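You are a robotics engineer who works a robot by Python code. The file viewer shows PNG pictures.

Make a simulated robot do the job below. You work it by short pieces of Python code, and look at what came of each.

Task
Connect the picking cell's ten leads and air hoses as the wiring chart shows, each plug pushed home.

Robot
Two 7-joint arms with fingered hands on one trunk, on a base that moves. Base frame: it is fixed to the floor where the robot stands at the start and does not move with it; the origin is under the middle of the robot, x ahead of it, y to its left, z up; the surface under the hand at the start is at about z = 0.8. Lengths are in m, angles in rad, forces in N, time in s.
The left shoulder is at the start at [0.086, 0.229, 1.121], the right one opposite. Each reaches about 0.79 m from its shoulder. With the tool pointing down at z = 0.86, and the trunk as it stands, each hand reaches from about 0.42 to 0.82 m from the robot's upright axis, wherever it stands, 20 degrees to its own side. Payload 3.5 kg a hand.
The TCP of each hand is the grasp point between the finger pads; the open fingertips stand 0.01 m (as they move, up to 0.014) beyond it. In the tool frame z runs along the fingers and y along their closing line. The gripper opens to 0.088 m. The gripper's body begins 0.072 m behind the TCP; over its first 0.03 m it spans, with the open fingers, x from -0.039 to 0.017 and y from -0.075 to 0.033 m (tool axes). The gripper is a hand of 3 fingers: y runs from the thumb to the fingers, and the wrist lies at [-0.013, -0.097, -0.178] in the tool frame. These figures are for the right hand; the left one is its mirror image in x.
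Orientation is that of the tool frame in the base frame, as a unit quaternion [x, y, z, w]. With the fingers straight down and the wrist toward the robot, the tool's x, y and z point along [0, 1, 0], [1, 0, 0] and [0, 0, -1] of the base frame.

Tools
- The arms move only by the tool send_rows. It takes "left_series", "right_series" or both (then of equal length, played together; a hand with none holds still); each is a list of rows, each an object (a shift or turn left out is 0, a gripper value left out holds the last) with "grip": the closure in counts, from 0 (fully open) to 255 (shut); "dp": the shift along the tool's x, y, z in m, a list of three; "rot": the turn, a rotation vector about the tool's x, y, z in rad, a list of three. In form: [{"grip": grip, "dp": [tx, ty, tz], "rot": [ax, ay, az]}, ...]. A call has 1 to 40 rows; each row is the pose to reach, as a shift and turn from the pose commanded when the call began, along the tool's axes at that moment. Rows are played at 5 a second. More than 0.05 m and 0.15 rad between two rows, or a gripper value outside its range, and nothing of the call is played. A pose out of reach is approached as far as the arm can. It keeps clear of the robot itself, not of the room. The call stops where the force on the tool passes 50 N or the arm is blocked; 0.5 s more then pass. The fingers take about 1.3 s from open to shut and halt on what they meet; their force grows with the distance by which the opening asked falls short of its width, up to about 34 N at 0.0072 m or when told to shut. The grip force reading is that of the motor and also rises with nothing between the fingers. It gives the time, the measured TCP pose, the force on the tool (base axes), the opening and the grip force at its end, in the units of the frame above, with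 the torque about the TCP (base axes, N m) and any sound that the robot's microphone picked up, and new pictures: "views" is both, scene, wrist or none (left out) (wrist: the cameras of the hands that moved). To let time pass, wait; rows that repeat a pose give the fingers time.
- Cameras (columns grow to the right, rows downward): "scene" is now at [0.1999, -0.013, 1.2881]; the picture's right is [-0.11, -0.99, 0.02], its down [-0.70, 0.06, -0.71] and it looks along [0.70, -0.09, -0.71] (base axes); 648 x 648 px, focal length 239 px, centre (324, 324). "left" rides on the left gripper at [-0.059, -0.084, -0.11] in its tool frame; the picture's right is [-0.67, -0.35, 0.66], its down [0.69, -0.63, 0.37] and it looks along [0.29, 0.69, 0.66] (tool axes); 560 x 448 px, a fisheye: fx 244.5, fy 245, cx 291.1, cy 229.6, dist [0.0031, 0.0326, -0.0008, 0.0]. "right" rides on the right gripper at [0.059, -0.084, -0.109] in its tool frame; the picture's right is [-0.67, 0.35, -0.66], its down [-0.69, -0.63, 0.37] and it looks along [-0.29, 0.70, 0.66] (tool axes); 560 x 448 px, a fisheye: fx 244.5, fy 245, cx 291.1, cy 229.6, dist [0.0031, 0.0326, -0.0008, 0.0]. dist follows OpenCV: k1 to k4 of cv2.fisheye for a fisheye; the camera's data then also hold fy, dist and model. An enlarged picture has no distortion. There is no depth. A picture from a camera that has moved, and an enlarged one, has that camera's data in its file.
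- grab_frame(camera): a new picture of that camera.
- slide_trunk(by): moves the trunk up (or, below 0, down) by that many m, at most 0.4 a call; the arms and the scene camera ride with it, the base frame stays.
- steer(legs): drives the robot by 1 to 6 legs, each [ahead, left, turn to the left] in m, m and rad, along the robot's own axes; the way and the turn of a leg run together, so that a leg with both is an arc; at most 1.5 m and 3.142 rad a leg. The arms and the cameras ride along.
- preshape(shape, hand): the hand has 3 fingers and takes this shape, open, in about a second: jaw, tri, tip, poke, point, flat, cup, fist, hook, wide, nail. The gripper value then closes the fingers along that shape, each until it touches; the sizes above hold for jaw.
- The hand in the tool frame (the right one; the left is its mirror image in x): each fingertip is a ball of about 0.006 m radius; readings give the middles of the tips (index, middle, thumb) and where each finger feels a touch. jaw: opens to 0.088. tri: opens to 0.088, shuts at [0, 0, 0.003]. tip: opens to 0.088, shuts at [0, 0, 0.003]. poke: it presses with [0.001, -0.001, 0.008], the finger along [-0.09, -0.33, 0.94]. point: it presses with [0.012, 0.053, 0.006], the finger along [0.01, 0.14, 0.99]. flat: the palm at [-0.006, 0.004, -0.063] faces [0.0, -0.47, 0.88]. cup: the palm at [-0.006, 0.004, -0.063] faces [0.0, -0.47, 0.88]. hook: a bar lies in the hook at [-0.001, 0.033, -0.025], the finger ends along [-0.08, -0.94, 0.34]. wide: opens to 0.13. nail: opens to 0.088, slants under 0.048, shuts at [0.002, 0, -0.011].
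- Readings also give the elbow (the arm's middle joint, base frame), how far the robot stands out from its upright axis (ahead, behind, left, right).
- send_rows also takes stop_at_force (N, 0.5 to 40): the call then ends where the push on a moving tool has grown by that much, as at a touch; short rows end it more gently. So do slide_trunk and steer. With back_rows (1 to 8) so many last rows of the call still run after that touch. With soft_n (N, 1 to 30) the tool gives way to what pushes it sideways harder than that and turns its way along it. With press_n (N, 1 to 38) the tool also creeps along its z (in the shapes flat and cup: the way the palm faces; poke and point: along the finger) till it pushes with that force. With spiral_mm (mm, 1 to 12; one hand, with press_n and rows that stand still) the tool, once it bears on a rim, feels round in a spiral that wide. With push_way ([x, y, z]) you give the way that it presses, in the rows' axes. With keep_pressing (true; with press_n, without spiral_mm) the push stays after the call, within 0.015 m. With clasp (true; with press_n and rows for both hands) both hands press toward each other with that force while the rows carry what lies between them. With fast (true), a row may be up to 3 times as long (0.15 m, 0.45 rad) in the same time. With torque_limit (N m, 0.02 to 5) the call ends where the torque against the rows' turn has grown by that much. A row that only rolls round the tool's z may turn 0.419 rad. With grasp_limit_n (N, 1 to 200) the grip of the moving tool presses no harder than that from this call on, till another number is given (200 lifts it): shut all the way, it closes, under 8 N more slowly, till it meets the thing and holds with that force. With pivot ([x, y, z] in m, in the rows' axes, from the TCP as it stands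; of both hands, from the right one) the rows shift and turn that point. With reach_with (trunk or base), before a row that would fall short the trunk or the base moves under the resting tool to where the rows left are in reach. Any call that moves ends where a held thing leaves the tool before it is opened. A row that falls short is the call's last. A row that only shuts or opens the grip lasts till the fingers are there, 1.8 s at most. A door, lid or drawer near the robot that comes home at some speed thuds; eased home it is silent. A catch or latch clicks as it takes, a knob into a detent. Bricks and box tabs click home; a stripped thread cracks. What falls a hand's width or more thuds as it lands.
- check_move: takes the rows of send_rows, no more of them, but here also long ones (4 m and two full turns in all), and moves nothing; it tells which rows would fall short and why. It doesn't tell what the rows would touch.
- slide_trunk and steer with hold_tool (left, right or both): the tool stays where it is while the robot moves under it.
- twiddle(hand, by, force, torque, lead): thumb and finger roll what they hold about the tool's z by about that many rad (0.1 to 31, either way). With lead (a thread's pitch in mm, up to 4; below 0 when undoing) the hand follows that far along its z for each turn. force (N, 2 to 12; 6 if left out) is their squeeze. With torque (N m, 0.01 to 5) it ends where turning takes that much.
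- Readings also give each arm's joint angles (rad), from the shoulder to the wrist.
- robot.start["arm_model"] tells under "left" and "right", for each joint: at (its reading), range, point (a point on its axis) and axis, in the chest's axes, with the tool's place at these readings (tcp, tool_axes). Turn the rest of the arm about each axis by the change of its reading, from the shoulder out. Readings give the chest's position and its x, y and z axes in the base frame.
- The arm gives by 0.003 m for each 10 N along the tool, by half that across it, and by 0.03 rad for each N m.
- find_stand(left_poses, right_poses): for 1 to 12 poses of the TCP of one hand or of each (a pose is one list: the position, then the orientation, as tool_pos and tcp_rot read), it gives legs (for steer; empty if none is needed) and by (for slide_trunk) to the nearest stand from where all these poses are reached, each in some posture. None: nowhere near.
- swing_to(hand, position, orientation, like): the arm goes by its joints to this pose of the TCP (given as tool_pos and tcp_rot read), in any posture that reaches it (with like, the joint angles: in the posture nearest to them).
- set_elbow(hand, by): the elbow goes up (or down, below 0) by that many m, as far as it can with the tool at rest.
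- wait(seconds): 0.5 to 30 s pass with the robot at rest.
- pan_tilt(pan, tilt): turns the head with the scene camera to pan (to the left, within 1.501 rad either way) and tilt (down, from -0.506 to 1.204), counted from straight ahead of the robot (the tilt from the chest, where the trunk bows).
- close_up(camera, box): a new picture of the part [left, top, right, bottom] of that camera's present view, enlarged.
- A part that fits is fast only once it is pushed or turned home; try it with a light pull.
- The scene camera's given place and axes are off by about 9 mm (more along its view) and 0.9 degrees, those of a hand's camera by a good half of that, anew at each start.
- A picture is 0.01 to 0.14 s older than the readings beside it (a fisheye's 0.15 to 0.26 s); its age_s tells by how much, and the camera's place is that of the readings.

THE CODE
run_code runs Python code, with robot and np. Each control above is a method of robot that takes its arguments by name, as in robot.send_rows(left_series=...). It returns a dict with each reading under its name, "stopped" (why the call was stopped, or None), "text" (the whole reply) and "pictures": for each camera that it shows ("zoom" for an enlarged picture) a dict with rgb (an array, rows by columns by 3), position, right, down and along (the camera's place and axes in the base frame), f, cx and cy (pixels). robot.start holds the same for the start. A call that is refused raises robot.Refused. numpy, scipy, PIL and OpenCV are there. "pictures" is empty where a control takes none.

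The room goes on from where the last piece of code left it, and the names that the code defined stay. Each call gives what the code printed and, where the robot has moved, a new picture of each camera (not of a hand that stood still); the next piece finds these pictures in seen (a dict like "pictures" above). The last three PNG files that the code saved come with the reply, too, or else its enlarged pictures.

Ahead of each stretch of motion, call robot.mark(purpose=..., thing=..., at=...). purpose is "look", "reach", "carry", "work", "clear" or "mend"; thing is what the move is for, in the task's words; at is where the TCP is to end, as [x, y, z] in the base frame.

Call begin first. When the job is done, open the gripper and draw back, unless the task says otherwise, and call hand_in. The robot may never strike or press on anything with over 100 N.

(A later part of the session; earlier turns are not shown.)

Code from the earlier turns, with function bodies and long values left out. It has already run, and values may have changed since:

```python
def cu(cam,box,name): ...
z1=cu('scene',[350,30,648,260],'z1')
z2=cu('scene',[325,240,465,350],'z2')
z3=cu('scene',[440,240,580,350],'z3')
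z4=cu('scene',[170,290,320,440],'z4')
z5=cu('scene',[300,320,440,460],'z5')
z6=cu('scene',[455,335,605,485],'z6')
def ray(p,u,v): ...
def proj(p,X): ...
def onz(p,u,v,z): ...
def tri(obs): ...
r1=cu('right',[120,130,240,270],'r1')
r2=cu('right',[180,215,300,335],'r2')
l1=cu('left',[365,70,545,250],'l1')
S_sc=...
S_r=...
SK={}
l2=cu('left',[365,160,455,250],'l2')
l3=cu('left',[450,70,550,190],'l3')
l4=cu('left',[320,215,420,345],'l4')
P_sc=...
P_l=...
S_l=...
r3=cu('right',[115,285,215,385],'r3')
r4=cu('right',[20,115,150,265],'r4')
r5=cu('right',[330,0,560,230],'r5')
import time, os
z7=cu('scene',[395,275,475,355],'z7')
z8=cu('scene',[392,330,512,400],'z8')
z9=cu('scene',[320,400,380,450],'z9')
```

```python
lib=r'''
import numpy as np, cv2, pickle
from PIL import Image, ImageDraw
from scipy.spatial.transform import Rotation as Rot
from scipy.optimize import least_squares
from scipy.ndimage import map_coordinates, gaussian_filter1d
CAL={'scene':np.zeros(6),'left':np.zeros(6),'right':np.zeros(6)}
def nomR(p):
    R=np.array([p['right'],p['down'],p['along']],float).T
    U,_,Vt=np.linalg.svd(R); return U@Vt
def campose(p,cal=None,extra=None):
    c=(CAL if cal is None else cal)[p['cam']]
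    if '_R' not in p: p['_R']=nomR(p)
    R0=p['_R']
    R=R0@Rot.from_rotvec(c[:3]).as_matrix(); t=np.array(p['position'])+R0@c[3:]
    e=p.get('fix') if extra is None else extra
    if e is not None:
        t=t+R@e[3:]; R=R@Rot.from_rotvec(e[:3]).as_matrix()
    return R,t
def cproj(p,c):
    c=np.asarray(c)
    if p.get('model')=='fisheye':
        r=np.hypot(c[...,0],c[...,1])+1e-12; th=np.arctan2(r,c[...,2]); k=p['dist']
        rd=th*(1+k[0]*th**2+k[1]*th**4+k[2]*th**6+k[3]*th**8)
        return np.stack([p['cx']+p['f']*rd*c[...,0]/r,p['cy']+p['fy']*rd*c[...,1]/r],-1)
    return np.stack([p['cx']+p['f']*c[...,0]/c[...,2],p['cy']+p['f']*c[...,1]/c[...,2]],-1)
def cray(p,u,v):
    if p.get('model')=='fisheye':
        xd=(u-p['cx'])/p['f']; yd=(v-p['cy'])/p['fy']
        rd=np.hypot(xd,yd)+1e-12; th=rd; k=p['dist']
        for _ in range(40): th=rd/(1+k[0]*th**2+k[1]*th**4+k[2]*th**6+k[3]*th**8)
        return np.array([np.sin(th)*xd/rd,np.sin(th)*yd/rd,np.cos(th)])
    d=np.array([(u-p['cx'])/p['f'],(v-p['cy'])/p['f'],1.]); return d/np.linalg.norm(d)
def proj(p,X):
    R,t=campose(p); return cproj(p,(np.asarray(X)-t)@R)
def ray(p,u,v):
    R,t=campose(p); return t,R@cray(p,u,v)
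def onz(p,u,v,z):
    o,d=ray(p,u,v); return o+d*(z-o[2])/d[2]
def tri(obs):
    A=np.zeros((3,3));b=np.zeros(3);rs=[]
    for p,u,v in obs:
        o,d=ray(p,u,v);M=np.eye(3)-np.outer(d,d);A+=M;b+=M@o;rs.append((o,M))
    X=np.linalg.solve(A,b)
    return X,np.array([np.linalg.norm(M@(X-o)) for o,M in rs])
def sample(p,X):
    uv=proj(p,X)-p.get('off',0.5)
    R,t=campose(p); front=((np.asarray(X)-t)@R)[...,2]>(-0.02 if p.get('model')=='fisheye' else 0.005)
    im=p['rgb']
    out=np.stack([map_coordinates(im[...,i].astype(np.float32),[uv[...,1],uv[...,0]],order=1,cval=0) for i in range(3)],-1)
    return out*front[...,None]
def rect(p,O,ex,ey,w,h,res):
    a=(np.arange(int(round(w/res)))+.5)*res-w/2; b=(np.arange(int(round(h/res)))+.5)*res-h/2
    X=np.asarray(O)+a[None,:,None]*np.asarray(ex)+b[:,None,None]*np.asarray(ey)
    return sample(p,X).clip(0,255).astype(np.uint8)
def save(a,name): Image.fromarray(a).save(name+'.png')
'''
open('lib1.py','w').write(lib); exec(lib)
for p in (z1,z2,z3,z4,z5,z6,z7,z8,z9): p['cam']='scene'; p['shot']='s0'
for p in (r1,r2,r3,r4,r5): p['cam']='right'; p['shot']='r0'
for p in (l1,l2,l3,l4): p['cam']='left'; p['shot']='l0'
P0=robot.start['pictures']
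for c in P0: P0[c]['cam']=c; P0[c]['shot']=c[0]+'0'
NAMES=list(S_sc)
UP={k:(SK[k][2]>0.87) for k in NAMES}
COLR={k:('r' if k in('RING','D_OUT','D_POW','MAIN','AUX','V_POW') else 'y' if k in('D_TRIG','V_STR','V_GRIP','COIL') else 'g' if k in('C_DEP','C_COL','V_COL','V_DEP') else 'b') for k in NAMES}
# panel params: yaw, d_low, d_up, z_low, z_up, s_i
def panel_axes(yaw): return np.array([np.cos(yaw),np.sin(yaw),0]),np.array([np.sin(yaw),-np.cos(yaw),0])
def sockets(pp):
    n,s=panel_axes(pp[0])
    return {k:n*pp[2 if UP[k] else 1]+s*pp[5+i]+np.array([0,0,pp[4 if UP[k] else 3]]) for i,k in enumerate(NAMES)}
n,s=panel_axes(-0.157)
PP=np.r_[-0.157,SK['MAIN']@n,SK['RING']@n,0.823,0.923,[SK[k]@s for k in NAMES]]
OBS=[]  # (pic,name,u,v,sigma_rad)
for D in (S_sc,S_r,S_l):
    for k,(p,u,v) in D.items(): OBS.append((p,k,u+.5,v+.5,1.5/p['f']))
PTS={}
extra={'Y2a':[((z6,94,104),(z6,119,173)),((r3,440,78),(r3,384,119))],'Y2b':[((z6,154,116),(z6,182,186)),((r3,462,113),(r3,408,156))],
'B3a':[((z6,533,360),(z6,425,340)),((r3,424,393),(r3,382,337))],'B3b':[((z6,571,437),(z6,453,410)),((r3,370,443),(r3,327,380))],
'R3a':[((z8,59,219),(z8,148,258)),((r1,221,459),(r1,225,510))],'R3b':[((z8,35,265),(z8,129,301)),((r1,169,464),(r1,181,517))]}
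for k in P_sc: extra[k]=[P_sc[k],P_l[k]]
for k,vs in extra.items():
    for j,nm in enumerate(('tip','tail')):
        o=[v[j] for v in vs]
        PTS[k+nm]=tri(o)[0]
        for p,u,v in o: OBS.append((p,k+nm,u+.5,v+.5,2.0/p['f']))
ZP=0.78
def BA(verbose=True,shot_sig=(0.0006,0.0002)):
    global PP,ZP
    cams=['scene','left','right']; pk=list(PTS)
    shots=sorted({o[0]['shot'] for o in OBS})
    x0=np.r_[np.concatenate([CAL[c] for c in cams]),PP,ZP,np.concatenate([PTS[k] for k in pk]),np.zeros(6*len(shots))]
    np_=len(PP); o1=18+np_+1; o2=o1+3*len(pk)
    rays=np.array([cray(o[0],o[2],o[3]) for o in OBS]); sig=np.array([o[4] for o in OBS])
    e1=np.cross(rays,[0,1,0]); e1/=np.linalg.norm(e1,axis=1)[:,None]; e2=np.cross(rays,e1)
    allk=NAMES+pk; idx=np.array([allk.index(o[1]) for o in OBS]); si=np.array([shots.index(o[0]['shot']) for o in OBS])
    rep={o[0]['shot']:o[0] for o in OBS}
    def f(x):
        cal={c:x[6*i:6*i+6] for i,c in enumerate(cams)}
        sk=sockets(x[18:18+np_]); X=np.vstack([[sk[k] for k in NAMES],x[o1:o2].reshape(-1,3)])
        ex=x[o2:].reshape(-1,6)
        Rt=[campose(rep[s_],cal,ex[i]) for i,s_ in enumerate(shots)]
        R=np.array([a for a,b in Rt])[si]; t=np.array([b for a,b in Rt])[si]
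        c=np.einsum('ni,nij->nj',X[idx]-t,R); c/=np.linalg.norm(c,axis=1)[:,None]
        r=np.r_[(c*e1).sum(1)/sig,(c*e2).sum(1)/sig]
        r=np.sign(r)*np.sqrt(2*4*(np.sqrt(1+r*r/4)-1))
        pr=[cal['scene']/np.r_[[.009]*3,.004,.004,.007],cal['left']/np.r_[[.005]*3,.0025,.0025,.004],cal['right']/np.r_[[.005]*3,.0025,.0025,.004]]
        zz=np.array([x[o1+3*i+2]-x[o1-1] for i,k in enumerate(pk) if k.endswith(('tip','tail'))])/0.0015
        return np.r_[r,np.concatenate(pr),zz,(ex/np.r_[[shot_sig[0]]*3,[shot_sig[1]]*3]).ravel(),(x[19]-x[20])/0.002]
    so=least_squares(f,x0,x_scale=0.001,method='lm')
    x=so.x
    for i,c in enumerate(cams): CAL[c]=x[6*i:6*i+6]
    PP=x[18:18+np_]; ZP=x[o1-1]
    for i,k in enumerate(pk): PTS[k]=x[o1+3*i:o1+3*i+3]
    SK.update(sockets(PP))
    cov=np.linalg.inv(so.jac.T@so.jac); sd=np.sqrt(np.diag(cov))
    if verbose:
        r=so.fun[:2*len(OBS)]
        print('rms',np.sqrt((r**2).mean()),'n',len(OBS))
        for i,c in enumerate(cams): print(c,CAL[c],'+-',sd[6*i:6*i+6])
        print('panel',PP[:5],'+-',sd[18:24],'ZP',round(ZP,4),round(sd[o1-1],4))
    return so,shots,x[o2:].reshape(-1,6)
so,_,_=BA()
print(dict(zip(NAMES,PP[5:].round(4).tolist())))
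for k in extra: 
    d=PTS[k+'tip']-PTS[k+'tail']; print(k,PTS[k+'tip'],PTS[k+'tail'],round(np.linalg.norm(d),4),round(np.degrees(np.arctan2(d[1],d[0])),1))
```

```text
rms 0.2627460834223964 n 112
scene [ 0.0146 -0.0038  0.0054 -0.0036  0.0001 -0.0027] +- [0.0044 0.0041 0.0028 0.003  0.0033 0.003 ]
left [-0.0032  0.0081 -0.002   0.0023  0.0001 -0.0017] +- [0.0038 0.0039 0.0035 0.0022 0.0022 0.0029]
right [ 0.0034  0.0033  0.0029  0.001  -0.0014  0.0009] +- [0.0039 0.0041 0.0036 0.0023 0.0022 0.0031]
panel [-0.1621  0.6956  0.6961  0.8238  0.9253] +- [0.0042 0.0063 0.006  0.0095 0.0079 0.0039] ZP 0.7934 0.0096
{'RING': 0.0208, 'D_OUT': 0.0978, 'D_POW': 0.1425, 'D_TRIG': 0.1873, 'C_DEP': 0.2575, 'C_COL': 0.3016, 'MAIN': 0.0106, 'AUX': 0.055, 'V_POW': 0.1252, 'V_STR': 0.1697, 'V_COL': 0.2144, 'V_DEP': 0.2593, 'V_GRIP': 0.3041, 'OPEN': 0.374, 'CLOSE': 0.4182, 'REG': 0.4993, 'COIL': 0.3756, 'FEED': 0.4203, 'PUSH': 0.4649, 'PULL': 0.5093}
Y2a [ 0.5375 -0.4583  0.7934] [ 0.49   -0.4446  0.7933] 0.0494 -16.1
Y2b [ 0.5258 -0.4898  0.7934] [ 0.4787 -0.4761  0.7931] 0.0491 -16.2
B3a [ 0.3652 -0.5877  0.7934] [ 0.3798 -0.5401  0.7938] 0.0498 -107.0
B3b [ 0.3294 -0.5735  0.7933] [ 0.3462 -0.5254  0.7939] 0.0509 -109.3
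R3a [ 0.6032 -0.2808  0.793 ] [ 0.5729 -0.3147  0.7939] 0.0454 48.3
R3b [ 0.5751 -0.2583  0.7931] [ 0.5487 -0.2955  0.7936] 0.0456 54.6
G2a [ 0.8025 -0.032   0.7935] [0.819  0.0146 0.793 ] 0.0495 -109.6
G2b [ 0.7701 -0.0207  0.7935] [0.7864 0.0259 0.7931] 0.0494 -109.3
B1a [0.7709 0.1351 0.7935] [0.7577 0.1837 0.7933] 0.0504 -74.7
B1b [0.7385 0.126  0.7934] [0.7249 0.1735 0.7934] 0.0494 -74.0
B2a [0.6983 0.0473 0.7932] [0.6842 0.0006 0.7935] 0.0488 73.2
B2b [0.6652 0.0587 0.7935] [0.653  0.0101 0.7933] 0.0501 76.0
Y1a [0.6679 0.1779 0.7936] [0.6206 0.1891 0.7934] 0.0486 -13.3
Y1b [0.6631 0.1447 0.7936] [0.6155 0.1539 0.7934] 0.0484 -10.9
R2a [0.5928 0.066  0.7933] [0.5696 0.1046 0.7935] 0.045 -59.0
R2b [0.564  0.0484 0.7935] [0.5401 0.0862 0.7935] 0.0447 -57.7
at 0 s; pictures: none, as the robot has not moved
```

```python
def topview(p,cx=0.55,cy=-0.08,w=1.4,h=0.7,res=0.0012,z=None,grid=0.1):
    z=ZP-0.004 if z is None else z
    a=rect(p,[cx,cy,z],[0,-1,0],[-1,0,0],w,h,res)
    im=Image.fromarray(a); d=ImageDraw.Draw(im)
    if grid:
        for x in np.arange(np.ceil((cx-h/2)/grid)*grid,cx+h/2,grid):
            v=(cx+h/2-x)/res; d.line([0,v,8,v],fill=(255,255,0)); d.text((10,v-5),'%.2f'%x,fill=(255,255,0))
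        for y in np.arange(np.ceil((cy-w/2)/grid)*grid,cy+w/2,grid):
            u=(cy+w/2-y)/res; d.line([u,0,u,8],fill=(255,255,0)); d.text((u-12,10),'%.2f'%y,fill=(255,255,0))
    return np.array(im)
save(topview(P0['scene']),'top')
kin=r'''
AM=robot.start['arm_model']
def _rot(a,t):
    K=np.array([[0,-a[2],a[1]],[a[2],0,-a[0]],[-a[1],a[0],0]]); return np.eye(3)+np.sin(t)*K+(1-np.cos(t))*K@K
ARM={}
for h in AM:
    m=AM[h]; ax=np.array(m['axis']); ax/=np.linalg.norm(ax,axis=1)[:,None]
    U,_,Vt=np.linalg.svd(np.array(m['tool_axes']).T)
    ARM[h]=dict(at=np.array(m['at']),rng=np.array(m['range']),pt=np.array(m['point']),ax=ax,tcp=np.array(m['tcp']),R=U@Vt)
def chest_of(r):
    U,_,Vt=np.linalg.svd(np.array(r['chest axes']).T); return U@Vt,np.array(r['chest position'])
def fk(h,q,ch):
    m=ARM[h]; R=ch[0].copy(); t=ch[1].copy(); P=[];A=[]
    for i in range(7):
        P.append(R@m['pt'][i]+t); A.append(R@m['ax'][i])
        Ri=_rot(m['ax'][i],q[i]-m['at'][i]); t=t+R@(m['pt'][i]-Ri@m['pt'][i]); R=R@Ri
    return R@m['tcp']+t,R@m['R'],np.array(P),np.array(A)
def ik(h,pos,Rt,q0,ch,it=60,lam=0.03,center=0.0):
    m=ARM[h]; q=np.array(q0,float); lo=m['rng'][:,0]+0.03; hi=m['rng'][:,1]-0.03
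    for k in range(it):
        x,R,P,A=fk(h,q,ch)
        e=np.r_[pos-x,0.3*Rot.from_matrix(Rt@R.T).as_rotvec()]
        if np.abs(e).max()<2e-4 and (k>3 or not center): break
        J=np.vstack([np.cross(A,x-P).T,0.3*A.T])
        free=np.ones(7,bool)
        for _ in range(3):
            Jf=J*free
            Ji=Jf.T@np.linalg.inv(Jf@Jf.T+lam**2*np.eye(6)); dq=Ji@e
            if center and k<4:
                u=(q-(lo+hi)/2)/((hi-lo)/2); dq+=(np.eye(7)-Ji@Jf)@(-center*u**5*free)
            bad=((q>=hi)&(dq>0))|((q<=lo)&(dq<0))
            if not (bad&free).any(): break
            free&=~bad
        mx=np.abs(dq).max()
        if mx>0.3: dq*=0.3/mx
        q=np.clip(q+dq,lo,hi)
    x,R,P,A=fk(h,q,ch)
    return q,np.linalg.norm(pos-x),Rot.from_matrix(Rt@R.T).magnitude(),P
def toolR(heading,tilt,side,roll=0.0):
    # plug axis a at heading; tool z leans along a by tilt; side=+1: wrist/thumb on the right of the plug, -1: on the left
    a=np.array([np.cos(heading),np.sin(heading),0]); l=np.array([-a[1],a[0],0]); dn=np.array([0,0,-1.])
    z=dn*np.cos(tilt)+a*np.sin(tilt); y=l*side; x=np.cross(y,z)
    R=np.array([x,y,z]).T
    return Rot.from_rotvec(a*roll).as_matrix()@R
'''
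open('kin.py','w').write(kin); exec(kin)
CH=chest_of(robot.start)
for h in ('left','right'):
    print(fk(h,robot.start[h+'_joint angles'],CH)[0],robot.start[h+'_tool_pos'])
rng=np.random.default_rng(0)
def sols(h,pos,R,ch,n=25):
    out=[]
    for i in range(n):
        q0=rng.uniform(ARM[h]['rng'][:,0],ARM[h]['rng'][:,1]); q0[:4]=[rng.uniform(0,2),rng.uniform(0,1.2),rng.uniform(-1.5,1.5),rng.uniform(.5,2)]
        q,ep,er,P=ik(h,pos,R,q0,ch,center=0.2)
        if ep<0.001 and er<0.01: out.append((q,P))
    return out
n,s=panel_axes(PP[0])
for k in ('MAIN','V_GRIP','PULL','REG'):
  for side in (1,-1):
    so=sols('right',SK[k]-0.02*n,toolR(PP[0],np.radians(35),side),CH,12)
    print(k,side,len(so))
    for q,P in so[:4]: print('   ',q.round(2),P[3].round(2))
```

```text
[ 0.4276 -0.01    1.3875] [0.4326, -0.0119, 1.3851]
[ 0.3942 -0.3945  1.3996] [0.3987, -0.3965, 1.3966]
MAIN 1 11
    [ 1.1  -0.32  0.8   1.41  2.64  1.79  0.68] [ 0.29 -0.11  0.91]
    [ 1.04  0.67 -0.67  1.41 -2.35  1.02  1.92] [ 0.32 -0.36  0.95]
    [ 0.99 -0.19  0.53  1.41  2.83  1.75  0.87] [ 0.29 -0.15  0.88]
    [ 1.17 -0.37  0.93  1.42  2.56  1.79  0.6 ] [ 0.3  -0.1   0.92]
MAIN -1 9
    [ 1.14 -0.16 -0.06  0.96 -0.08 -2.14  2.97] [ 0.32 -0.13  0.92]
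    [ 1.16 -0.33  0.3   0.96 -0.56 -1.91  2.75] [ 0.3  -0.1   0.93]
    [ 1.62  0.34 -1.55  0.98  1.58 -2.11 -2.58] [ 0.39 -0.21  1.05]
    [ 2.04  0.11 -2.53  0.97  2.24 -1.41 -2.78] [ 0.38 -0.13  1.14]
V_GRIP 1 10
    [0.95 0.29 0.94 1.28 2.83 2.25 0.22] [ 0.31 -0.3   0.89]
    [ 1.01  0.25  1.04  1.28  1.23 -2.31 -1.33] [ 0.32 -0.29  0.9 ]
    [ 0.74  1.18 -0.48  1.27  2.17 -1.04 -1.48] [ 0.23 -0.49  1.  ]
    [ 1.83  1.28 -2.42  1.28  0.35  0.7   0.16] [ 0.29 -0.45  1.16]
V_GRIP -1 11
    [ 1.59  1.15 -1.8   1.58 -2.81  1.63 -0.62] [ 0.32 -0.43  1.11]
    [ 0.82 -0.02  0.52  1.56 -0.32 -1.67  2.02] [ 0.27 -0.22  0.85]
    [ 0.71  0.39  0.04  1.56  2.06  2.03 -1.95] [ 0.26 -0.33  0.86]
    [ 0.83  0.88 -0.55  1.56  2.6   2.12 -1.47] [ 0.27 -0.43  0.94]
PULL 1 0
PULL -1 11
    [ 0.96  1.42 -1.08  1.35 -2.83  1.27 -0.98] [ 0.22 -0.51  1.07]
    [ 0.96  1.42 -1.08  1.35 -2.83  1.27 -0.98] [ 0.22 -0.51  1.07]
    [ 0.62  0.65  0.37  1.33  2.53  1.57 -1.98] [ 0.23 -0.41  0.88]
    [ 0.6   1.15 -0.32  1.33  0.8  -1.49  2.61] [ 0.2  -0.5   0.98]
REG 1 0
REG -1 9
    [ 0.97  1.51 -0.84  1.47 -2.83  1.52 -1.25] [ 0.21 -0.52  1.1 ]
    [ 0.77  0.66  0.46  1.46  2.34  1.88 -2.3 ] [ 0.26 -0.4   0.91]
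    [ 0.76  0.68  0.43  1.46  0.43 -1.88  2.07] [ 0.26 -0.41  0.91]
    [ 0.66  1.06  0.03  1.45  2.81  1.86 -1.86] [ 0.22 -0.48  0.97]
at 0 s; pictures: top.png
```

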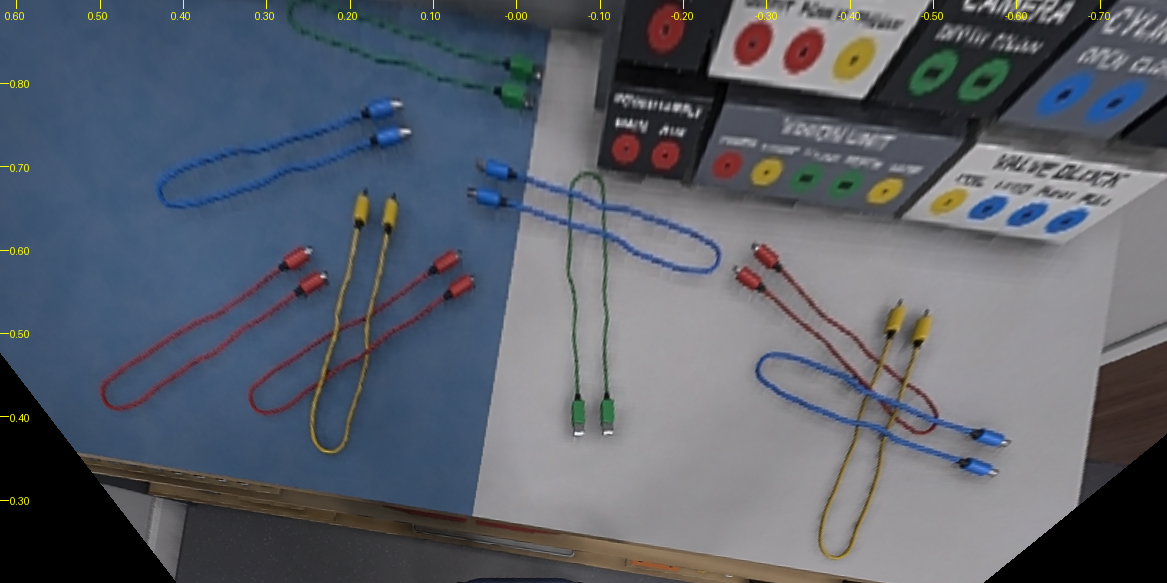

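```python
YAW=PP[0]; n,s=panel_axes(YAW)
CH0=chest_of(robot.start)
def chest_at(bs,bn=0.0,hd=None,ch=None):
    hd=YAW if hd is None else hd
    Rz=Rot.from_rotvec([0,0,hd]).as_matrix(); ch=CH0 if ch is None else ch
    return Rz@ch[0],Rz@ch[1]+bs*s+bn*n
PL={}
for k in extra:
    d=PTS[k+'tip']-PTS[k+'tail']; PL[k]=((PTS[k+'tip']+PTS[k+'tail'])/2,np.arctan2(d[1],d[0]))
for k,(a,b) in {'R1a':((152,312),(71,350)),'R1b':((173,351),(90,392))}.items():
    A=onz(z4,*a,ZP);B=onz(z4,*b,ZP);d=A-B;PL[k]=((A+B)/2,np.arctan2(d[1],d[0]))
for k,(a,b) in {'G1a':((245,465),(198,215)),'G1b':((428,440),(368,192))}.items():
    A=onz(z9,*a,ZP);B=onz(z9,*b,ZP);d=A-B;PL[k]=((A+B)/2,np.arctan2(d[1],d[0]))
def reach_ok(h,pos,R,ch,tries=6):
    for i in range(tries):
        q0=np.r_[rng.uniform(0.6,1.6),rng.uniform(0.2,1.2),rng.uniform(-1.2,0.3),1.3,rng.uniform(-2.8,2.8,3)]
        q,ep,er,P=ik(h,pos,R,q0,ch,it=35)
        if ep<0.001 and er<0.01 and q[3]>0.35: return True
    return False
t0=time.time()
BS=np.arange(-0.5,0.61,0.1)
print('            ',' '.join('%+.1f'%b for b in BS))
for k in ('MAIN','V_DEP','PULL'):
    for h in('left','right'):
        for side in(1,-1):
            print('%-6s %-5s%+d'%(k,h,side),'    '.join('X' if reach_ok(h,SK[k]-0.016*n,toolR(YAW,np.radians(32),side),chest_at(b)) else '.' for b in BS))
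for k in ('R1a','Y1a','R2a','B1a','G2a','B2a','G1a','R3a','Y2a','B3a'):
    print(k,'n,s=%.3f %.3f hd %.0f'%(PL[k][0]@n,PL[k][0]@s,np.degrees(PL[k][1]-YAW)))
    for h in('left','right'):
        for side in(1,-1):
            print('%-6s %-5s%+d'%(k,h,side),'    '.join('X' if reach_ok(h,PL[k][0],toolR(PL[k][1],np.radians(30),side),chest_at(b),4) else '.' for b in BS))
print(time.time()-t0)
```

```text
-0.5 -0.4 -0.3 -0.2 -0.1 -0.0 +0.1 +0.2 +0.3 +0.4 +0.5 +0.6
MAIN   left +1 .    .    .    .    .    .    X    X    X    X    X    X
MAIN   left -1 .    .    .    .    X    X    X    X    X    X    .    .
MAIN   right+1 .    X    X    X    X    X    X    .    .    .    .    .
MAIN   right-1 X    X    X    X    X    .    .    .    .    .    .    .
V_DEP  left +1 .    .    .    .    .    .    .    .    X    X    X    X
V_DEP  left -1 .    .    .    .    .    .    .    X    X    X    X    X
V_DEP  right+1 .    .    .    .    X    X    X    X    X    X    .    .
V_DEP  right-1 .    .    X    X    X    X    X    X    .    .    .    .
PULL   left +1 .    .    .    .    .    .    .    .    .    .    .    X
PULL   left -1 .    .    .    .    .    .    .    .    .    X    X    X
PULL   right+1 .    .    .    .    .    .    X    X    X    X    X    X
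PULL   right-1 .    .    .    .    X    X    X    X    X    X    .    .
R1a n,s=0.536 -0.353 hd -50
R1a    left +1 X    X    X    X    X    X    X    X    X    .    .    .
R1a    left -1 X    X    X    X    X    X    .    .    .    .    .    .
R1a    right+1 X    X    X    X    .    .    .    .    .    .    .    .
R1a    right-1 X    X    .    .    .    .    .    .    .    .    .    .
Y1a n,s=0.606 -0.285 hd -4
Y1a    left +1 .    .    X    X    X    X    X    X    X    X    .    .
Y1a    left -1 X    X    X    X    X    X    X    X    .    .    .    .
Y1a    right+1 X    X    X    X    X    .    .    .    .    .    .    .
Y1a    right-1 X    X    X    .    .    .    .    .    .    .    .    .
R2a n,s=0.560 -0.178 hd -50
R2a    left +1 .    X    X    X    X    X    X    X    X    X    X    .
R2a    left -1 .    .    X    X    X    X    X    X    .    .    .    .
R2a    right+1 X    X    X    X    X    X    .    .    .    .    .    .
R2a    right-1 X    X    X    .    .    .    .    .    .    .    .    .
B1a n,s=0.729 -0.281 hd -65
B1a    left +1 .    .    X    X    X    X    X    .    .    .    .    .
B1a    left -1 .    .    .    .    .    .    .    .    .    .    .    .
B1a    right+1 X    X    X    .    .    .    .    .    .    .    .    .
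B1a    right-1 .    .    .    .    .    .    .    .    .    .    .    .
G2a n,s=0.802 -0.122 hd -100
G2a    left +1 .    .    .    .    .    .    .    .    .    .    .    .
G2a    left -1 .    .    .    .    .    .    .    .    .    .    .    .
G2a    right+1 .    .    .    .    .    .    .    .    .    .    .    .
G2a    right-1 .    .    .    .    .    .    .    .    .    .    .    .
B2a n,s=0.678 -0.135 hd 83
B2a    left +1 .    .    .    .    .    .    .    .    .    .    .    .
B2a    left -1 .    .    .    .    X    X    X    X    X    X    .    .
B2a    right+1 .    .    .    .    .    .    .    .    .    .    .    .
B2a    right-1 X    X    X    X    X    X    .    .    .    .    .    .
G1a n,s=0.408 0.008 hd -169
G1a    left +1 .    .    .    X    X    X    X    X    X    X    X    .
G1a    left -1 .    .    .    .    .    .    X    X    X    X    X    X
G1a    right+1 X    X    X    X    X    X    .    .    .    .    .    .
G1a    right-1 X    X    X    X    X    X    .    X    .    .    .    .
R3a n,s=0.628 0.199 hd 58
R3a    left +1 .    .    .    .    .    .    .    .    .    .    X    X
R3a    left -1 .    .    .    .    .    .    X    X    X    X    X    X
R3a    right+1 .    .    .    .    .    .    .    .    .    .    .    .
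R3a    right-1 .    X    X    X    X    X    X    X    X    .    .    .
Y2a n,s=0.580 0.363 hd -7
Y2a    left +1 .    .    .    .    .    .    .    .    X    X    X    X
Y2a    left -1 .    .    .    .    .    .    .    X    X    X    X    X
Y2a    right+1 .    .    .    .    X    X    X    X    X    X    X    X
Y2a    right-1 .    .    X    X    X    X    X    X    X    X    .    .
B3a n,s=0.459 0.496 hd -98
B3a    left +1 .    .    .    .    .    .    .    X    X    X    X    X
B3a    left -1 .    .    .    .    .    .    .    .    .    X    X    X
B3a    right+1 .    .    X    X    X    X    X    X    X    X    X    X
B3a    right-1 .    .    .    .    X    X    X    X    X    X    .    .
82.1785933971405
at 0 s; pictures: none, as the robot has not moved
```

```python
def pose(p,R): return [float(x) for x in np.r_[p,Rot.from_matrix(R).as_quat()]]
for nm,h,p,R in [('G2a','left',PL['G2a'][0],toolR(PL['G2a'][1],np.radians(30),1)),('G2b','left',PL['G2b'][0],toolR(PL['G2b'][1],np.radians(30),1)),
  ('G2a','right',PL['G2a'][0],toolR(PL['G2a'][1],np.radians(30),1)),
  ('B1a','left',PL['B1a'][0],toolR(PL['B1a'][1],np.radians(30),1)),
  ('PULL','right',SK['PULL']-0.016*n,toolR(YAW,np.radians(30),1)),
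  ('V_DEP','left',SK['V_DEP']-0.016*n,toolR(YAW,np.radians(30),-1)),
  ('COIL','right',SK['COIL']-0.016*n,toolR(YAW,np.radians(30),1))]:
    r=robot.find_stand(**{h+'_poses':[pose(p,R)]})
    print(nm,h,r['text'])
def rows_to(p0,R0,p1,R1):
    return {'dp':[float(x) for x in R0.T@(p1-p0)],'rot':[float(x) for x in Rot.from_matrix(R0.T@R1).as_rotvec()]}
def tcp(r,h): return np.array(r[h+'_tool_pos']),Rot.from_quat(r[h+'_tcp_rot']).as_matrix()
pR,RR=tcp(robot.start,'right')
r=robot.check_move(right_series=[rows_to(pR,RR,PL['Y2a'][0]+[0,0,0.1],toolR(PL['Y2a'][1],np.radians(30),1))])
print(r)
r=robot.check_move(right_series=[rows_to(pR,RR,PL['Y2a'][0]+[0,0,0.1],toolR(PL['Y2a'][1],np.radians(30),-1))])
print(r)
```

```text
G2a left legs: [[0.0, 0.225, 0.0], [0.0, 0.0, -1.047]]
by: -0.1
G2b left legs: [[0.0, 0.225, 0.0], [0.0, 0.0, -1.047]]
by: -0.1
G2a right legs: [[0.0, 0.075, 0.0], [0.0, 0.0, 1.047]]
by: -0.1
B1a left legs: [[0.0, 0.0, -0.262]]
by: -0.1
PULL right legs: [[-0.075, -0.3, 0.0]]
by: -0.1
V_DEP left legs: [[-0.075, -0.15, 0.0], [0.0, 0.0, -0.524]]
by: -0.1
COIL right legs: [[0.0, -0.075, 0.0]]
by: -0.1
{'stopped': None, 'text': 'every row is in reach\nright fingertips at the last pose, as now bent (base frame): [[0.524, -0.403, 0.891], [0.536, -0.406, 0.897], [0.5, -0.499, 0.895]]', 'every row is in reach': '', 'right fingertips at the last pose, as now bent (base frame)': [[0.524, -0.403, 0.891], [0.536, -0.406, 0.897], [0.5, -0.499, 0.895]], 'pictures': {}}
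{'stopped': None, 'text': 'right hand would fall short: row 1 (row 1: joint 7 at its end (1 is at the shoulder); short by 0.117 m and 0.436 rad; another posture of the arm reaches the last pose; with reach_with the robot looks for a place from which the rows are in reach)\nright fingertips at the last pose, as now bent (base frame): [[0.504, -0.5, 0.896], [0.493, -0.497, 0.889], [0.527, -0.403, 0.895]]', 'right hand would fall short': 'row 1 (row 1: joint 7 at its end (1 is at the shoulder); short by 0.117 m and 0.436 rad; another posture of the arm reaches the last pose; with reach_with the robot looks for a place from which the rows are in reach)', 'right fingertips at the last pose, as now bent (base frame)': [[0.504, -0.5, 0.896], [0.493, -0.497, 0.889], [0.527, -0.403, 0.895]], 'pictures': {}}
at 0 s; pictures: scene
```

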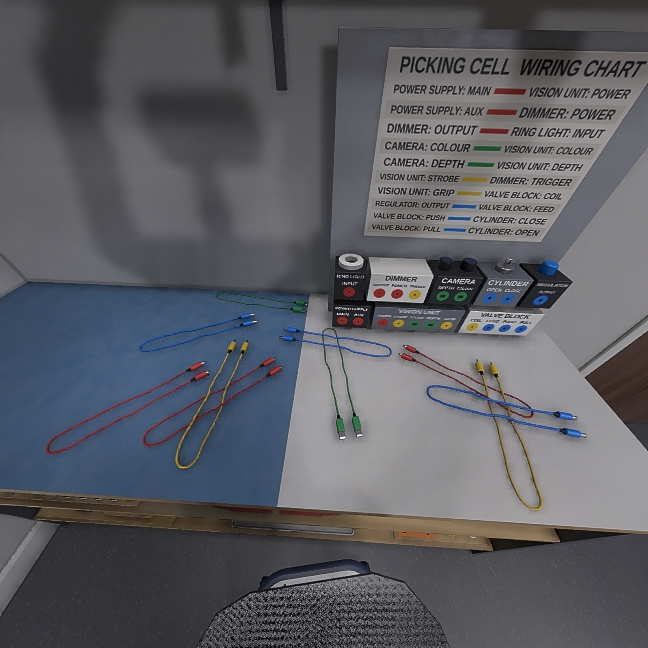

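```python
print('corner',[ (lambda X:(round(X@n,3),round(X@s,3)))(onz(P0['scene'],u,v,ZP-0.007)) for u,v in [(27,281),(5,262),(300,291),(0,490),(640,529),(600,395)]])
print('left wall floor',[ (lambda X:(round(X@n,3),round(X@s,3)))(onz(P0['scene'],u,v,0)) for u,v in [(62,522),(2,612)]])
ST={'r':robot.start}; SHOT=[0]; LOG=[]
def upd(r):
    ST['r']=r; SHOT[0]+=1
    for c,p in r.get('pictures',{}).items():
        if c!='zoom': p['cam']=c; p['shot']='%s%d'%(c[0],SHOT[0])
    LOG.append({k:v for k,v in r.items() if k not in('pictures',)})
    return r
def brief(r,hs=('right',)):
    print('t',r['clock'],'stopped:',r['stopped'], r.get('sound',''))
    for h in hs:
        print(h,r[h+'_tool_pos'],'F',r[h+'_ft_force'],'T',r[h+'_ft_torque'],'w',r[h+'_width'],'gf',r[h+'_gripper_force'],'q',r[h+'_joint angles'],'elb',r[h+'_elbow'])
def cu(cam,box,name=None):
    r=robot.close_up(camera=cam,box=[int(round(b)) for b in box]); p=r['pictures']['zoom']; p['cam']=cam; p['shot']='%s%d'%(cam[0],SHOT[0])
    if name: save(p['rgb'],name)
    return p
def grab(cam,name=None):
    r=robot.grab_frame(camera=cam); p=r['pictures'][cam]; p['cam']=cam; p['shot']='%s%d'%(cam[0],SHOT[0])
    if name: save(p['rgb'],name)
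    return p
def leg_to(bs,bn=0.0,hd=None):
    hd=YAW if hd is None else hd
    x,y,h0=ST['r']['robot x, y, heading']; T=bs*s+bn*n
    th=hd-h0; d=Rot.from_rotvec([0,0,-(h0+th/2)]).apply([T[0]-x,T[1]-y,0])/np.sinc(th/2/np.pi)
    return [float(d[0]),float(d[1]),float(th)]
lg=leg_to(0.2); print(lg)
robot.mark(purpose='reach',thing='yellow lead for VISION UNIT: GRIP to VALVE BLOCK: COIL',at=[float(v) for v in PL['Y2a'][0]])
r=upd(robot.steer(legs=[lg])); print(r['text'])
```

```text
corner [(np.float64(0.867), np.float64(-1.122)), (np.float64(0.986), np.float64(-1.328)), (np.float64(0.879), np.float64(-0.136)), (np.float64(0.266), np.float64(-0.581)), (np.float64(0.272), np.float64(0.497)), (np.float64(0.521), np.float64(0.622))]
left wall floor [(np.float64(0.283), np.float64(-1.091)), (np.float64(0.044), np.float64(-1.095))]
[-0.016621298094985706, -0.19936764283650366, -0.16405707889893553]
clock: 2.2
left_tool_pos: [0.3893, -0.281, 1.3858]
left_tcp_rot: [0.763, 0.647, 0.0, -0.001]
left_ft_force: [-0.1, 0.6, 0.1]
left_ft_torque: [-0.02, -0.04, 0.01]
left_width: 0.0876
left_gripper_force: 0.0
left_shape: jaw
left_fingertips: [[-0.0049, 0.0487, 0.0036], [0.0089, 0.0494, 0.0037], [0.0003, -0.0495, 0.0004]]
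left_joint angles: [2.829, 0.599, -1.475, 0.885, 2.754, -2.327, 1.777]
left_elbow: [0.228, -0.0349, 1.3835]
right_tool_pos: [0.294, -0.6545, 1.3969]
right_tcp_rot: [0.763, 0.646, 0.002, -0.001]
right_ft_force: [0.1, 0.3, -0.9]
right_ft_torque: [-0.02, -0.04, -0.03]
right_width: 0.0877
right_gripper_force: 0.1
right_shape: jaw
right_fingertips: [[0.0046, 0.0496, 0.0026], [-0.0093, 0.0496, 0.0034], [-0.0004, -0.0502, 0.0007]]
right_joint angles: [2.882, 1.454, -1.581, 1.077, 2.871, -2.663, 1.351]
right_elbow: [0.0577, -0.6564, 1.319]
trunk travel left (down, up): [-0.173, 0.281]
robot x, y, heading: [-0.0364, -0.1994, -0.167]
stands out: [0.495, 0.246, 0.285, 0.506]
chest position: [0.0016, -0.2065, 1.0929]
chest axes: [[0.9645, -0.1599, -0.2101], [0.164, 0.9865, 0.0023], [0.2069, -0.0366, 0.9777]]
head pan, tilt: [-0.112, 0.572]
at 2 s; pictures: scene, right, left
```

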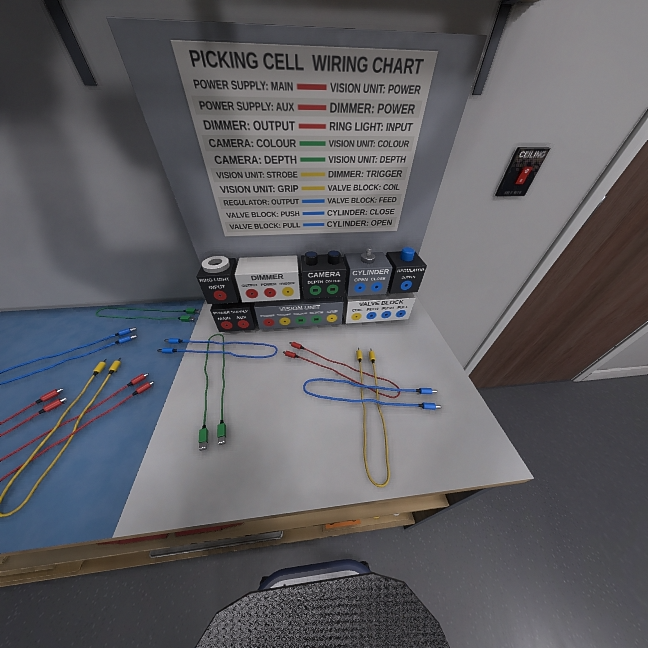

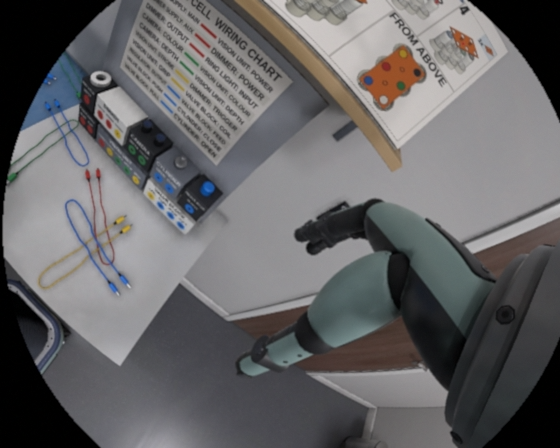

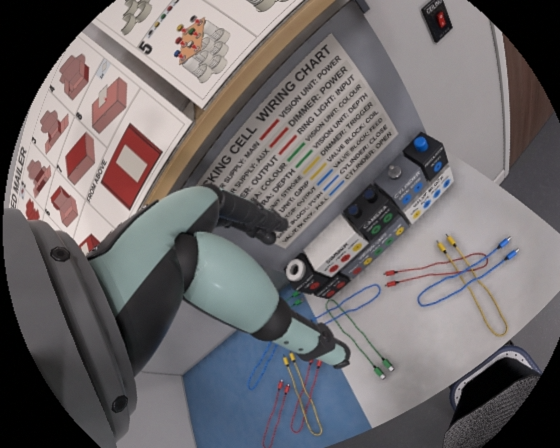

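```python
lib2=r'''
def colorness(a,c):
    a=a.astype(float); R,G,B=a[...,0],a[...,1],a[...,2]
    return {'r':R-(G+B)/2,'y':(R+G)/2-B,'g':G-(R+B)/2,'b':B-(R*0.75+G*0.25)}[c]
def circ(P):
    A=np.c_[2*P,np.ones(len(P))]; x=np.linalg.lstsq(A,(P**2).sum(1),rcond=None)[0]
    return x[:2],np.sqrt(max(x[2]+x[:2]@x[:2],1e-12))
RD=[0.015]
def find_disc(p,k,span=0.007,minin=0.5,tol=0.00025):
    n,s=panel_axes(PP[0]); up=np.array([0,0,1.]); c=np.zeros(2); O=SK[k]
    uv=proj(p,O); H,W=p['rgb'].shape[:2]
    R_,t_=campose(p)
    if ((O-t_)@R_)[2]<0.01 or not(5<uv[0]<W-5 and 5<uv[1]<H-5): return None
    px=np.linalg.norm(O-t_)/p['f']
    ang=np.linspace(0,2*np.pi,90,endpoint=False); D=np.c_[np.cos(ang),np.sin(ang)]
    rg=np.random.default_rng(1)
    for it in range(3):
        sp=span if it==0 else 0.003
        rr=np.arange(RD[0]-sp,RD[0]+sp,0.0001)
        Q=c+D[:,None,:]*rr[None,:,None]; X=O+Q[...,:1]*s+Q[...,1:]*up
        uv=proj(p,X); ok=((uv[...,0]>1)&(uv[...,0]<W-1)&(uv[...,1]>1)&(uv[...,1]<H-1)).all(1)
        v=colorness(sample(p,X),COLR[k]); g=-gaussian_filter1d(v,max(2.0,px/0.0001*0.8),axis=1,order=1,mode='nearest')
        j=g[:,2:-2].argmax(1)+2; i=np.arange(len(j)); den=(g[i,j-1]-2*g[i,j]+g[i,j+1]); off=np.clip(0.5*(g[i,j-1]-g[i,j+1])/np.where(np.abs(den)<1e-9,-1,den),-1,1)
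        st=g[i,j]; 
        if ok.sum()<20: return None
        ok&=st>0.25*np.percentile(st[ok],75)
        P=(c+D*(rr[j]+off*0.0001)[:,None])[ok]
        if len(P)<20: return None
        best=None; tl=max(tol,0.7*px)
        for _ in range(150):
            cc,r=circ(P[rg.choice(len(P),3,replace=False)])
            if abs(r-RD[0])>0.0015: continue
            m=np.abs(np.linalg.norm(P-cc,axis=1)-r)<tl
            if best is None or m.sum()>best.sum(): best=m
        if best is None or best.sum()<15: return None
        for _ in range(2):
            c,r=circ(P[best]); best=np.abs(np.linalg.norm(P-c,axis=1)-r)<tl
    if best.sum()<minin*90: return None
    X=O+c[0]*s+c[1]*up
    return dict(X=X,uv=proj(p,X),c=c,r=r,n=int(best.sum()),rms=float(np.std(np.linalg.norm(P[best]-c,axis=1))))
def box_for(raw,X,pad=8,minsz=None):
    uv=proj(raw,np.atleast_2d(X)); lo=uv.min(0)-pad; hi=uv.max(0)+pad; H,W=raw['rgb'].shape[:2]
    minsz=minsz or W/6.5
    c=(lo+hi)/2; hs=np.maximum((hi-lo)/2,minsz/2)
    return [max(0,c[0]-hs[0]),max(0,c[1]-hs[1]),min(W,c[0]+hs[0]),min(H,c[1]+hs[1])]
def add_discs(p,names=None,verbose=False,**kw):
    out=[]
    for k in (names or NAMES):
        d=find_disc(p,k,**kw)
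        if d is None: continue
        OBS[:]=[o for o in OBS if not(o[1]==k and o[0]['shot']==p['shot'])]
        R_,t_=campose(p); dist=np.linalg.norm(SK[k]-t_)
        OBS.append((p,k,d['uv'][0],d['uv'][1],max(0.3/p['f'],0.0001/dist)*(1 if d['n']>75 else 2)))
        out.append((k,d))
        if verbose: print(p['shot'],k,(d['c']*1000).round(2),round(d['r']*1000,2),d['n'],round(d['rms']*1000,2))
    return out
'''
open('lib2.py','w').write(lib2); exec(lib2)
for p in (z2,z3,r1,r2,l2): add_discs(p,verbose=(p is z2))
groups=[['RING','D_OUT','D_POW','D_TRIG','MAIN','AUX','V_POW','V_STR'],['C_DEP','C_COL','V_COL','V_DEP','V_GRIP'],['OPEN','CLOSE','REG','COIL','FEED','PUSH','PULL']]
def survey(cam,groups=groups,verbose=False,**kw):
    raw=grab(cam); out=[]
    for g in groups:
        uv=proj(raw,np.array([SK[k] for k in g])); H,W=raw['rgb'].shape[:2]
        g=[k for k,u in zip(g,uv) if 8<u[0]<W-8 and 8<u[1]<H-8]
        if not g: continue
        X=np.array([SK[k]+d for k in g for d in (0.02*s,-0.02*s,[0,0,.02],[0,0,-.02])])
        try: p=cu(cam,box_for(raw,X,3))
        except robot.Refused as e: print('refused',e); continue
        out.append(p); o=add_discs(p,g,verbose=verbose,**kw); print(cam,[k for k,d in o])
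    return out
for cam in ('scene','left','right'): survey(cam,verbose=(cam=='scene'))
so,shots,ex=BA()
print(dict(zip(NAMES,PP[5:].round(4).tolist()))); print(shots); print(ex)
save(np.zeros((8,8,3),np.uint8),'dummy')
```

```text
s0 RING [0.15 0.07] 14.85 90 0.04
s0 D_OUT [0.16 0.06] 14.78 90 0.04
s0 D_POW [0.2  0.04] 14.74 90 0.03
s0 D_TRIG [-0.04  0.03] 14.72 90 0.03
s0 C_DEP [-0.28 -0.01] 14.82 90 0.05
s0 C_COL [ 0.27 -0.02] 14.85 61 0.05
s0 MAIN [-0.01  0.03] 14.87 90 0.06
s0 AUX [0.26 0.06] 14.87 90 0.06
s0 V_POW [-0.02  0.08] 14.84 90 0.07
s0 V_STR [0.2  0.03] 14.8 90 0.06
s0 V_COL [0.09 0.07] 14.78 90 0.07
s0 V_DEP [-0.35  0.04] 14.82 90 0.05
s0 V_GRIP [-0.48  0.07] 14.77 90 0.06
s1 RING [-5.67  1.14] 14.83 90 0.04
s1 D_OUT [-5.64  1.07] 14.82 90 0.03
s1 D_POW [-5.59  1.06] 14.77 90 0.03
s1 D_TRIG [-5.82  1.01] 14.77 90 0.04
s1 MAIN [-5.86  1.23] 14.82 90 0.05
s1 AUX [-5.59  1.21] 14.82 90 0.05
s1 V_POW [-5.88  1.19] 14.85 90 0.04
s1 V_STR [-5.65  1.16] 14.8 90 0.04
scene ['RING', 'D_OUT', 'D_POW', 'D_TRIG', 'MAIN', 'AUX', 'V_POW', 'V_STR']
s1 C_DEP [-6.06  0.93] 14.79 90 0.03
s1 C_COL [-5.56  0.9 ] 14.8 90 0.04
s1 V_COL [-5.78  1.13] 14.78 90 0.04
s1 V_DEP [-6.17  1.12] 14.83 90 0.04
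s1 V_GRIP [-6.33  1.08] 14.77 90 0.04
scene ['C_DEP', 'C_COL', 'V_COL', 'V_DEP', 'V_GRIP']
s1 OPEN [-6.04  0.84] 14.78 90 0.03
s1 CLOSE [-5.7   0.81] 14.78 90 0.04
s1 REG [-5.91  0.72] 14.79 90 0.04
s1 COIL [-5.99  1.07] 14.77 90 0.04
s1 FEED [-6.09  1.03] 14.76 90 0.06
s1 PUSH [-6.13  1.04] 14.75 90 0.04
s1 PULL [-6.07  0.98] 14.74 90 0.05
scene ['OPEN', 'CLOSE', 'REG', 'COIL', 'FEED', 'PUSH', 'PULL']
left ['RING', 'D_OUT', 'D_POW', 'D_TRIG', 'MAIN', 'AUX', 'V_POW', 'V_STR']
left ['C_DEP', 'C_COL', 'V_COL', 'V_DEP', 'V_GRIP']
left ['OPEN', 'CLOSE', 'REG', 'COIL', 'FEED', 'PUSH', 'PULL']
right ['RING', 'D_OUT', 'D_POW', 'D_TRIG', 'MAIN', 'AUX', 'V_POW', 'V_STR']
right ['C_DEP', 'C_COL', 'V_COL', 'V_DEP', 'V_GRIP']
right ['OPEN', 'CLOSE', 'REG', 'COIL', 'FEED', 'PUSH', 'PULL']
rms 0.27075881501115007 n 172
scene [ 0.0148 -0.0015  0.0043 -0.0018 -0.0052 -0.0039] +- [0.0026 0.0012 0.0012 0.0015 0.0016 0.0026]
left [-0.0038  0.0088 -0.0007  0.0047 -0.0024 -0.0015] +- [0.0022 0.0019 0.0016 0.0017 0.0017 0.0025]
right [ 0.0057  0.0064  0.0023 -0.0028 -0.0034 -0.0027] +- [0.0021 0.0022 0.0013 0.0017 0.0017 0.0025]
panel [-0.1604  0.6874  0.6878  0.8394  0.9387] +- [0.0017 0.0033 0.0031 0.0027 0.0026 0.0016] ZP 0.8093 0.0029
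{'RING': 0.0239, 'D_OUT': 0.0992, 'D_POW': 0.1429, 'D_TRIG': 0.1865, 'C_DEP': 0.255, 'C_COL': 0.2987, 'MAIN': 0.014, 'AUX': 0.0576, 'V_POW': 0.126, 'V_STR': 0.1697, 'V_COL': 0.2134, 'V_DEP': 0.257, 'V_GRIP': 0.3007, 'OPEN': 0.3691, 'CLOSE': 0.4128, 'REG': 0.4922, 'COIL': 0.3711, 'FEED': 0.4148, 'PUSH': 0.4585, 'PULL': 0.5022}
['l0', 'l1', 'r0', 'r1', 's0', 's1']
[[-0.0006 -0.0003 -0.0005 -0.0001  0.     -0.    ]
 [ 0.0006  0.0005  0.0004  0.0002 -0.0001  0.    ]
 [-0.0004  0.0001  0.0001 -0.      0.0001 -0.    ]
 [ 0.0005  0.     -0.0001  0.     -0.0001  0.    ]
 [ 0.0001 -0.0001  0.0002  0.     -0.      0.0001]
 [-0.      0.0001 -0.0002 -0.     -0.     -0.0001]]
at 2 s; pictures: dummy.png
```

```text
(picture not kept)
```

```python
lib3=r'''
from scipy.spatial.transform import Slerp
def plan(wps,v=0.2,w=0.6,blend=0.25,ease=True):
    # wps: list of (p,R); returns poses per row
    cost=[max(np.linalg.norm(b[0]-a[0])/v,Rot.from_matrix(a[1].T@b[1]).magnitude()/w,1e-3) for a,b in zip(wps[:-1],wps[1:])]
    T=np.r_[0,np.cumsum(cost)]; dt=0.01; t=np.linspace(0,T[-1],max(int(T[-1]/dt),20))
    P=np.stack([np.interp(t,T,[w_[0][i] for w_ in wps]) for i in range(3)],1)
    Q=Slerp(T,Rot.from_matrix(np.array([w_[1] for w_ in wps])))(t).as_quat()
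    for i in range(1,len(Q)):
        if Q[i]@Q[i-1]<0: Q[i]*=-1
    Z=np.c_[P,Q]
    if len(wps)>2 and blend>0:
        m=len(Z)-1; Zp=np.vstack([2*Z[0]-Z[m:0:-1],Z,2*Z[-1]-Z[-2::-1]])
        Z=gaussian_filter1d(Zp,blend/2/(t[1]-t[0]),axis=0,mode='nearest')[m:2*m+1]
    ta=min(0.4,T[-1]) if ease else 0
    N=max(int(np.ceil((T[-1]+ta)*5)),1); tt=np.arange(1,N+1)/N*(T[-1]+ta); TT=T[-1]+ta
    if ease: u=np.where(tt<ta,tt**2/(2*ta),np.where(tt>TT-ta,T[-1]-(TT-tt)**2/(2*ta),tt-ta/2))
    else: u=tt
    Zi=np.stack([np.interp(u,t,Z[:,i]) for i in range(7)],1); 
    out=[(z[:3],Rot.from_quat(z[3:]).as_matrix()) for z in Zi]; out[-1]=wps[-1]
    return out
def to_rows(p0,R0,poses,grip=None):
    rows=[rows_to(p0,R0,p,R) for p,R in poses]
    if grip is not None:
        if np.isscalar(grip): grip=[grip]*len(rows)
        for r_,g in zip(rows,grip):
            if g is not None: r_['grip']=int(round(g))
    return rows
def sim(h,poses,q0=None,ch=None,show=True):
    q=np.array(ST['r'][h+'_joint angles'] if q0 is None else q0); ch=chest_of(ST['r']) if ch is None else ch; worst=0; ez=9
    for i,(p,R) in enumerate(poses):
        q,ep,er,P=ik(h,p,R,q,ch,center=0.1); worst=max(worst,ep+0.1*er); ez=min(ez,P[3][2])
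        if show and (i%4==0 or i==len(poses)-1): print(i,q.round(2),'elb',P[3].round(2),round(ep,3),round(er,3))
    return q,worst,ez
def cur(h): return tcp(ST['r'],h)
def fl(x): return [float(v) for v in x]
def go(h,wps,grip=None,v=0.2,w=0.6,blend=0.25,check=True,**kw):
    p0,R0=cur(h); poses=plan([(p0,R0)]+list(wps),v,w,blend)
    assert len(poses)<=40,len(poses)
    if isinstance(grip,tuple):
        g0,g1,a,b=grip; u=np.clip((np.arange(1,len(poses)+1)/len(poses)-a)/(b-a),0,1); grip=list(g0+(g1-g0)*u)
    rows=to_rows(p0,R0,poses,grip)
    if check:
        c=robot.check_move(**{h+'_series':rows})
        if 'every row is in reach' not in c['text']:
            raise RuntimeError(c['text'])
    return upd(robot.send_rows(**{h+'_series':rows},**kw))
'''
open('lib3.py','w').write(lib3); exec(lib3)
def plug_pic(cam,X,half=0.04,raw=None,name=None):
    raw=raw or grab(cam)
    pts=np.array([X+d for d in np.vstack([np.eye(3),-np.eye(3)])*half])
    return cu(cam,box_for(raw,pts,2),name)
raw=grab('scene')
for k in extra: 
    d=PTS[k+'tip']-PTS[k+'tail']; PL[k]=((PTS[k+'tip']+PTS[k+'tail'])/2,np.arctan2(d[1],d[0]))
tiles=[]
for k in ('Y2a','R3a','B3a','G1a'):
    X,hd=PL[k]
    if k=='G1a':
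        A=onz(z9,245,465,ZP-0.003);B=onz(z9,198,215,ZP-0.003);X=(A+B)/2
    X=np.r_[X[:2],ZP-0.002]
    p=plug_pic('scene',X,0.04,raw); a=np.array([np.cos(hd),np.sin(hd),0]); l=np.array([-a[1],a[0],0])
    t=rect(p,X,a,-l,0.07,0.03,0.0001); im=Image.fromarray(t); d=ImageDraw.Draw(im)
    for i in range(0,71,5): d.line([i*10,0,i*10,12 if i%10==0 else 6],fill=(255,255,255))
    for i in range(0,31,5): d.line([0,i*10,12 if i%10==0 else 6,i*10],fill=(255,255,255))
    tiles.append(np.array(im)); o,dd=ray(p,*proj(p,X)); print(k,X,'view',dd@a,dd@l,dd[2])
save(np.vstack(tiles),'plugs')
X,hd=PL['Y2a']; Rg=toolR(hd,np.radians(30),1)
poses=plan([cur('right'),(X+[-0.02,0,0.2],Rg),(X+[0,0,0.06],Rg)]); print(len(poses)); sim('right',poses)
```

```text
Y2a [ 0.5095 -0.4455  0.8073] view 0.6169040081757037 -0.15464143479826448 -0.7716964891330563
R3a [ 0.5822 -0.295   0.8073] view 0.3729607474769739 -0.5387873040946409 -0.7553863394236393
B3a [ 0.3712 -0.5557  0.8073] view 0.3867118312729342 0.47259467144057776 -0.7919016580860946
G1a [ 0.4012 -0.076   0.8073] view -0.428361694576087 -0.28236197468395813 -0.8583577190615104
19
0 [ 2.84  1.48 -1.55  1.13  2.83 -2.6   1.3 ] elb [ 0.06 -0.67  1.32] 0.0 0.0
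4 [ 2.34  1.67 -1.2   1.68  2.51 -1.97  0.82] elb [ 0.06 -0.71  1.25] 0.0 0.0
8 [ 1.95  1.66 -1.11  1.97  2.23 -1.37  0.29] elb [ 0.08 -0.72  1.22] 0.0 0.0
12 [ 1.65  1.44 -1.11  1.99  1.95 -1.02 -0.18] elb [ 0.15 -0.71  1.17] 0.0 0.0
16 [ 1.38  1.23 -1.17  1.9   1.63 -0.78 -0.4 ] elb [ 0.18 -0.7   1.09] 0.0 0.0
18 [ 1.31  1.18 -1.18  1.85  1.55 -0.73 -0.42] elb [ 0.19 -0.7   1.07] 0.0 0.0
at 2 s; pictures: plugs.png
```

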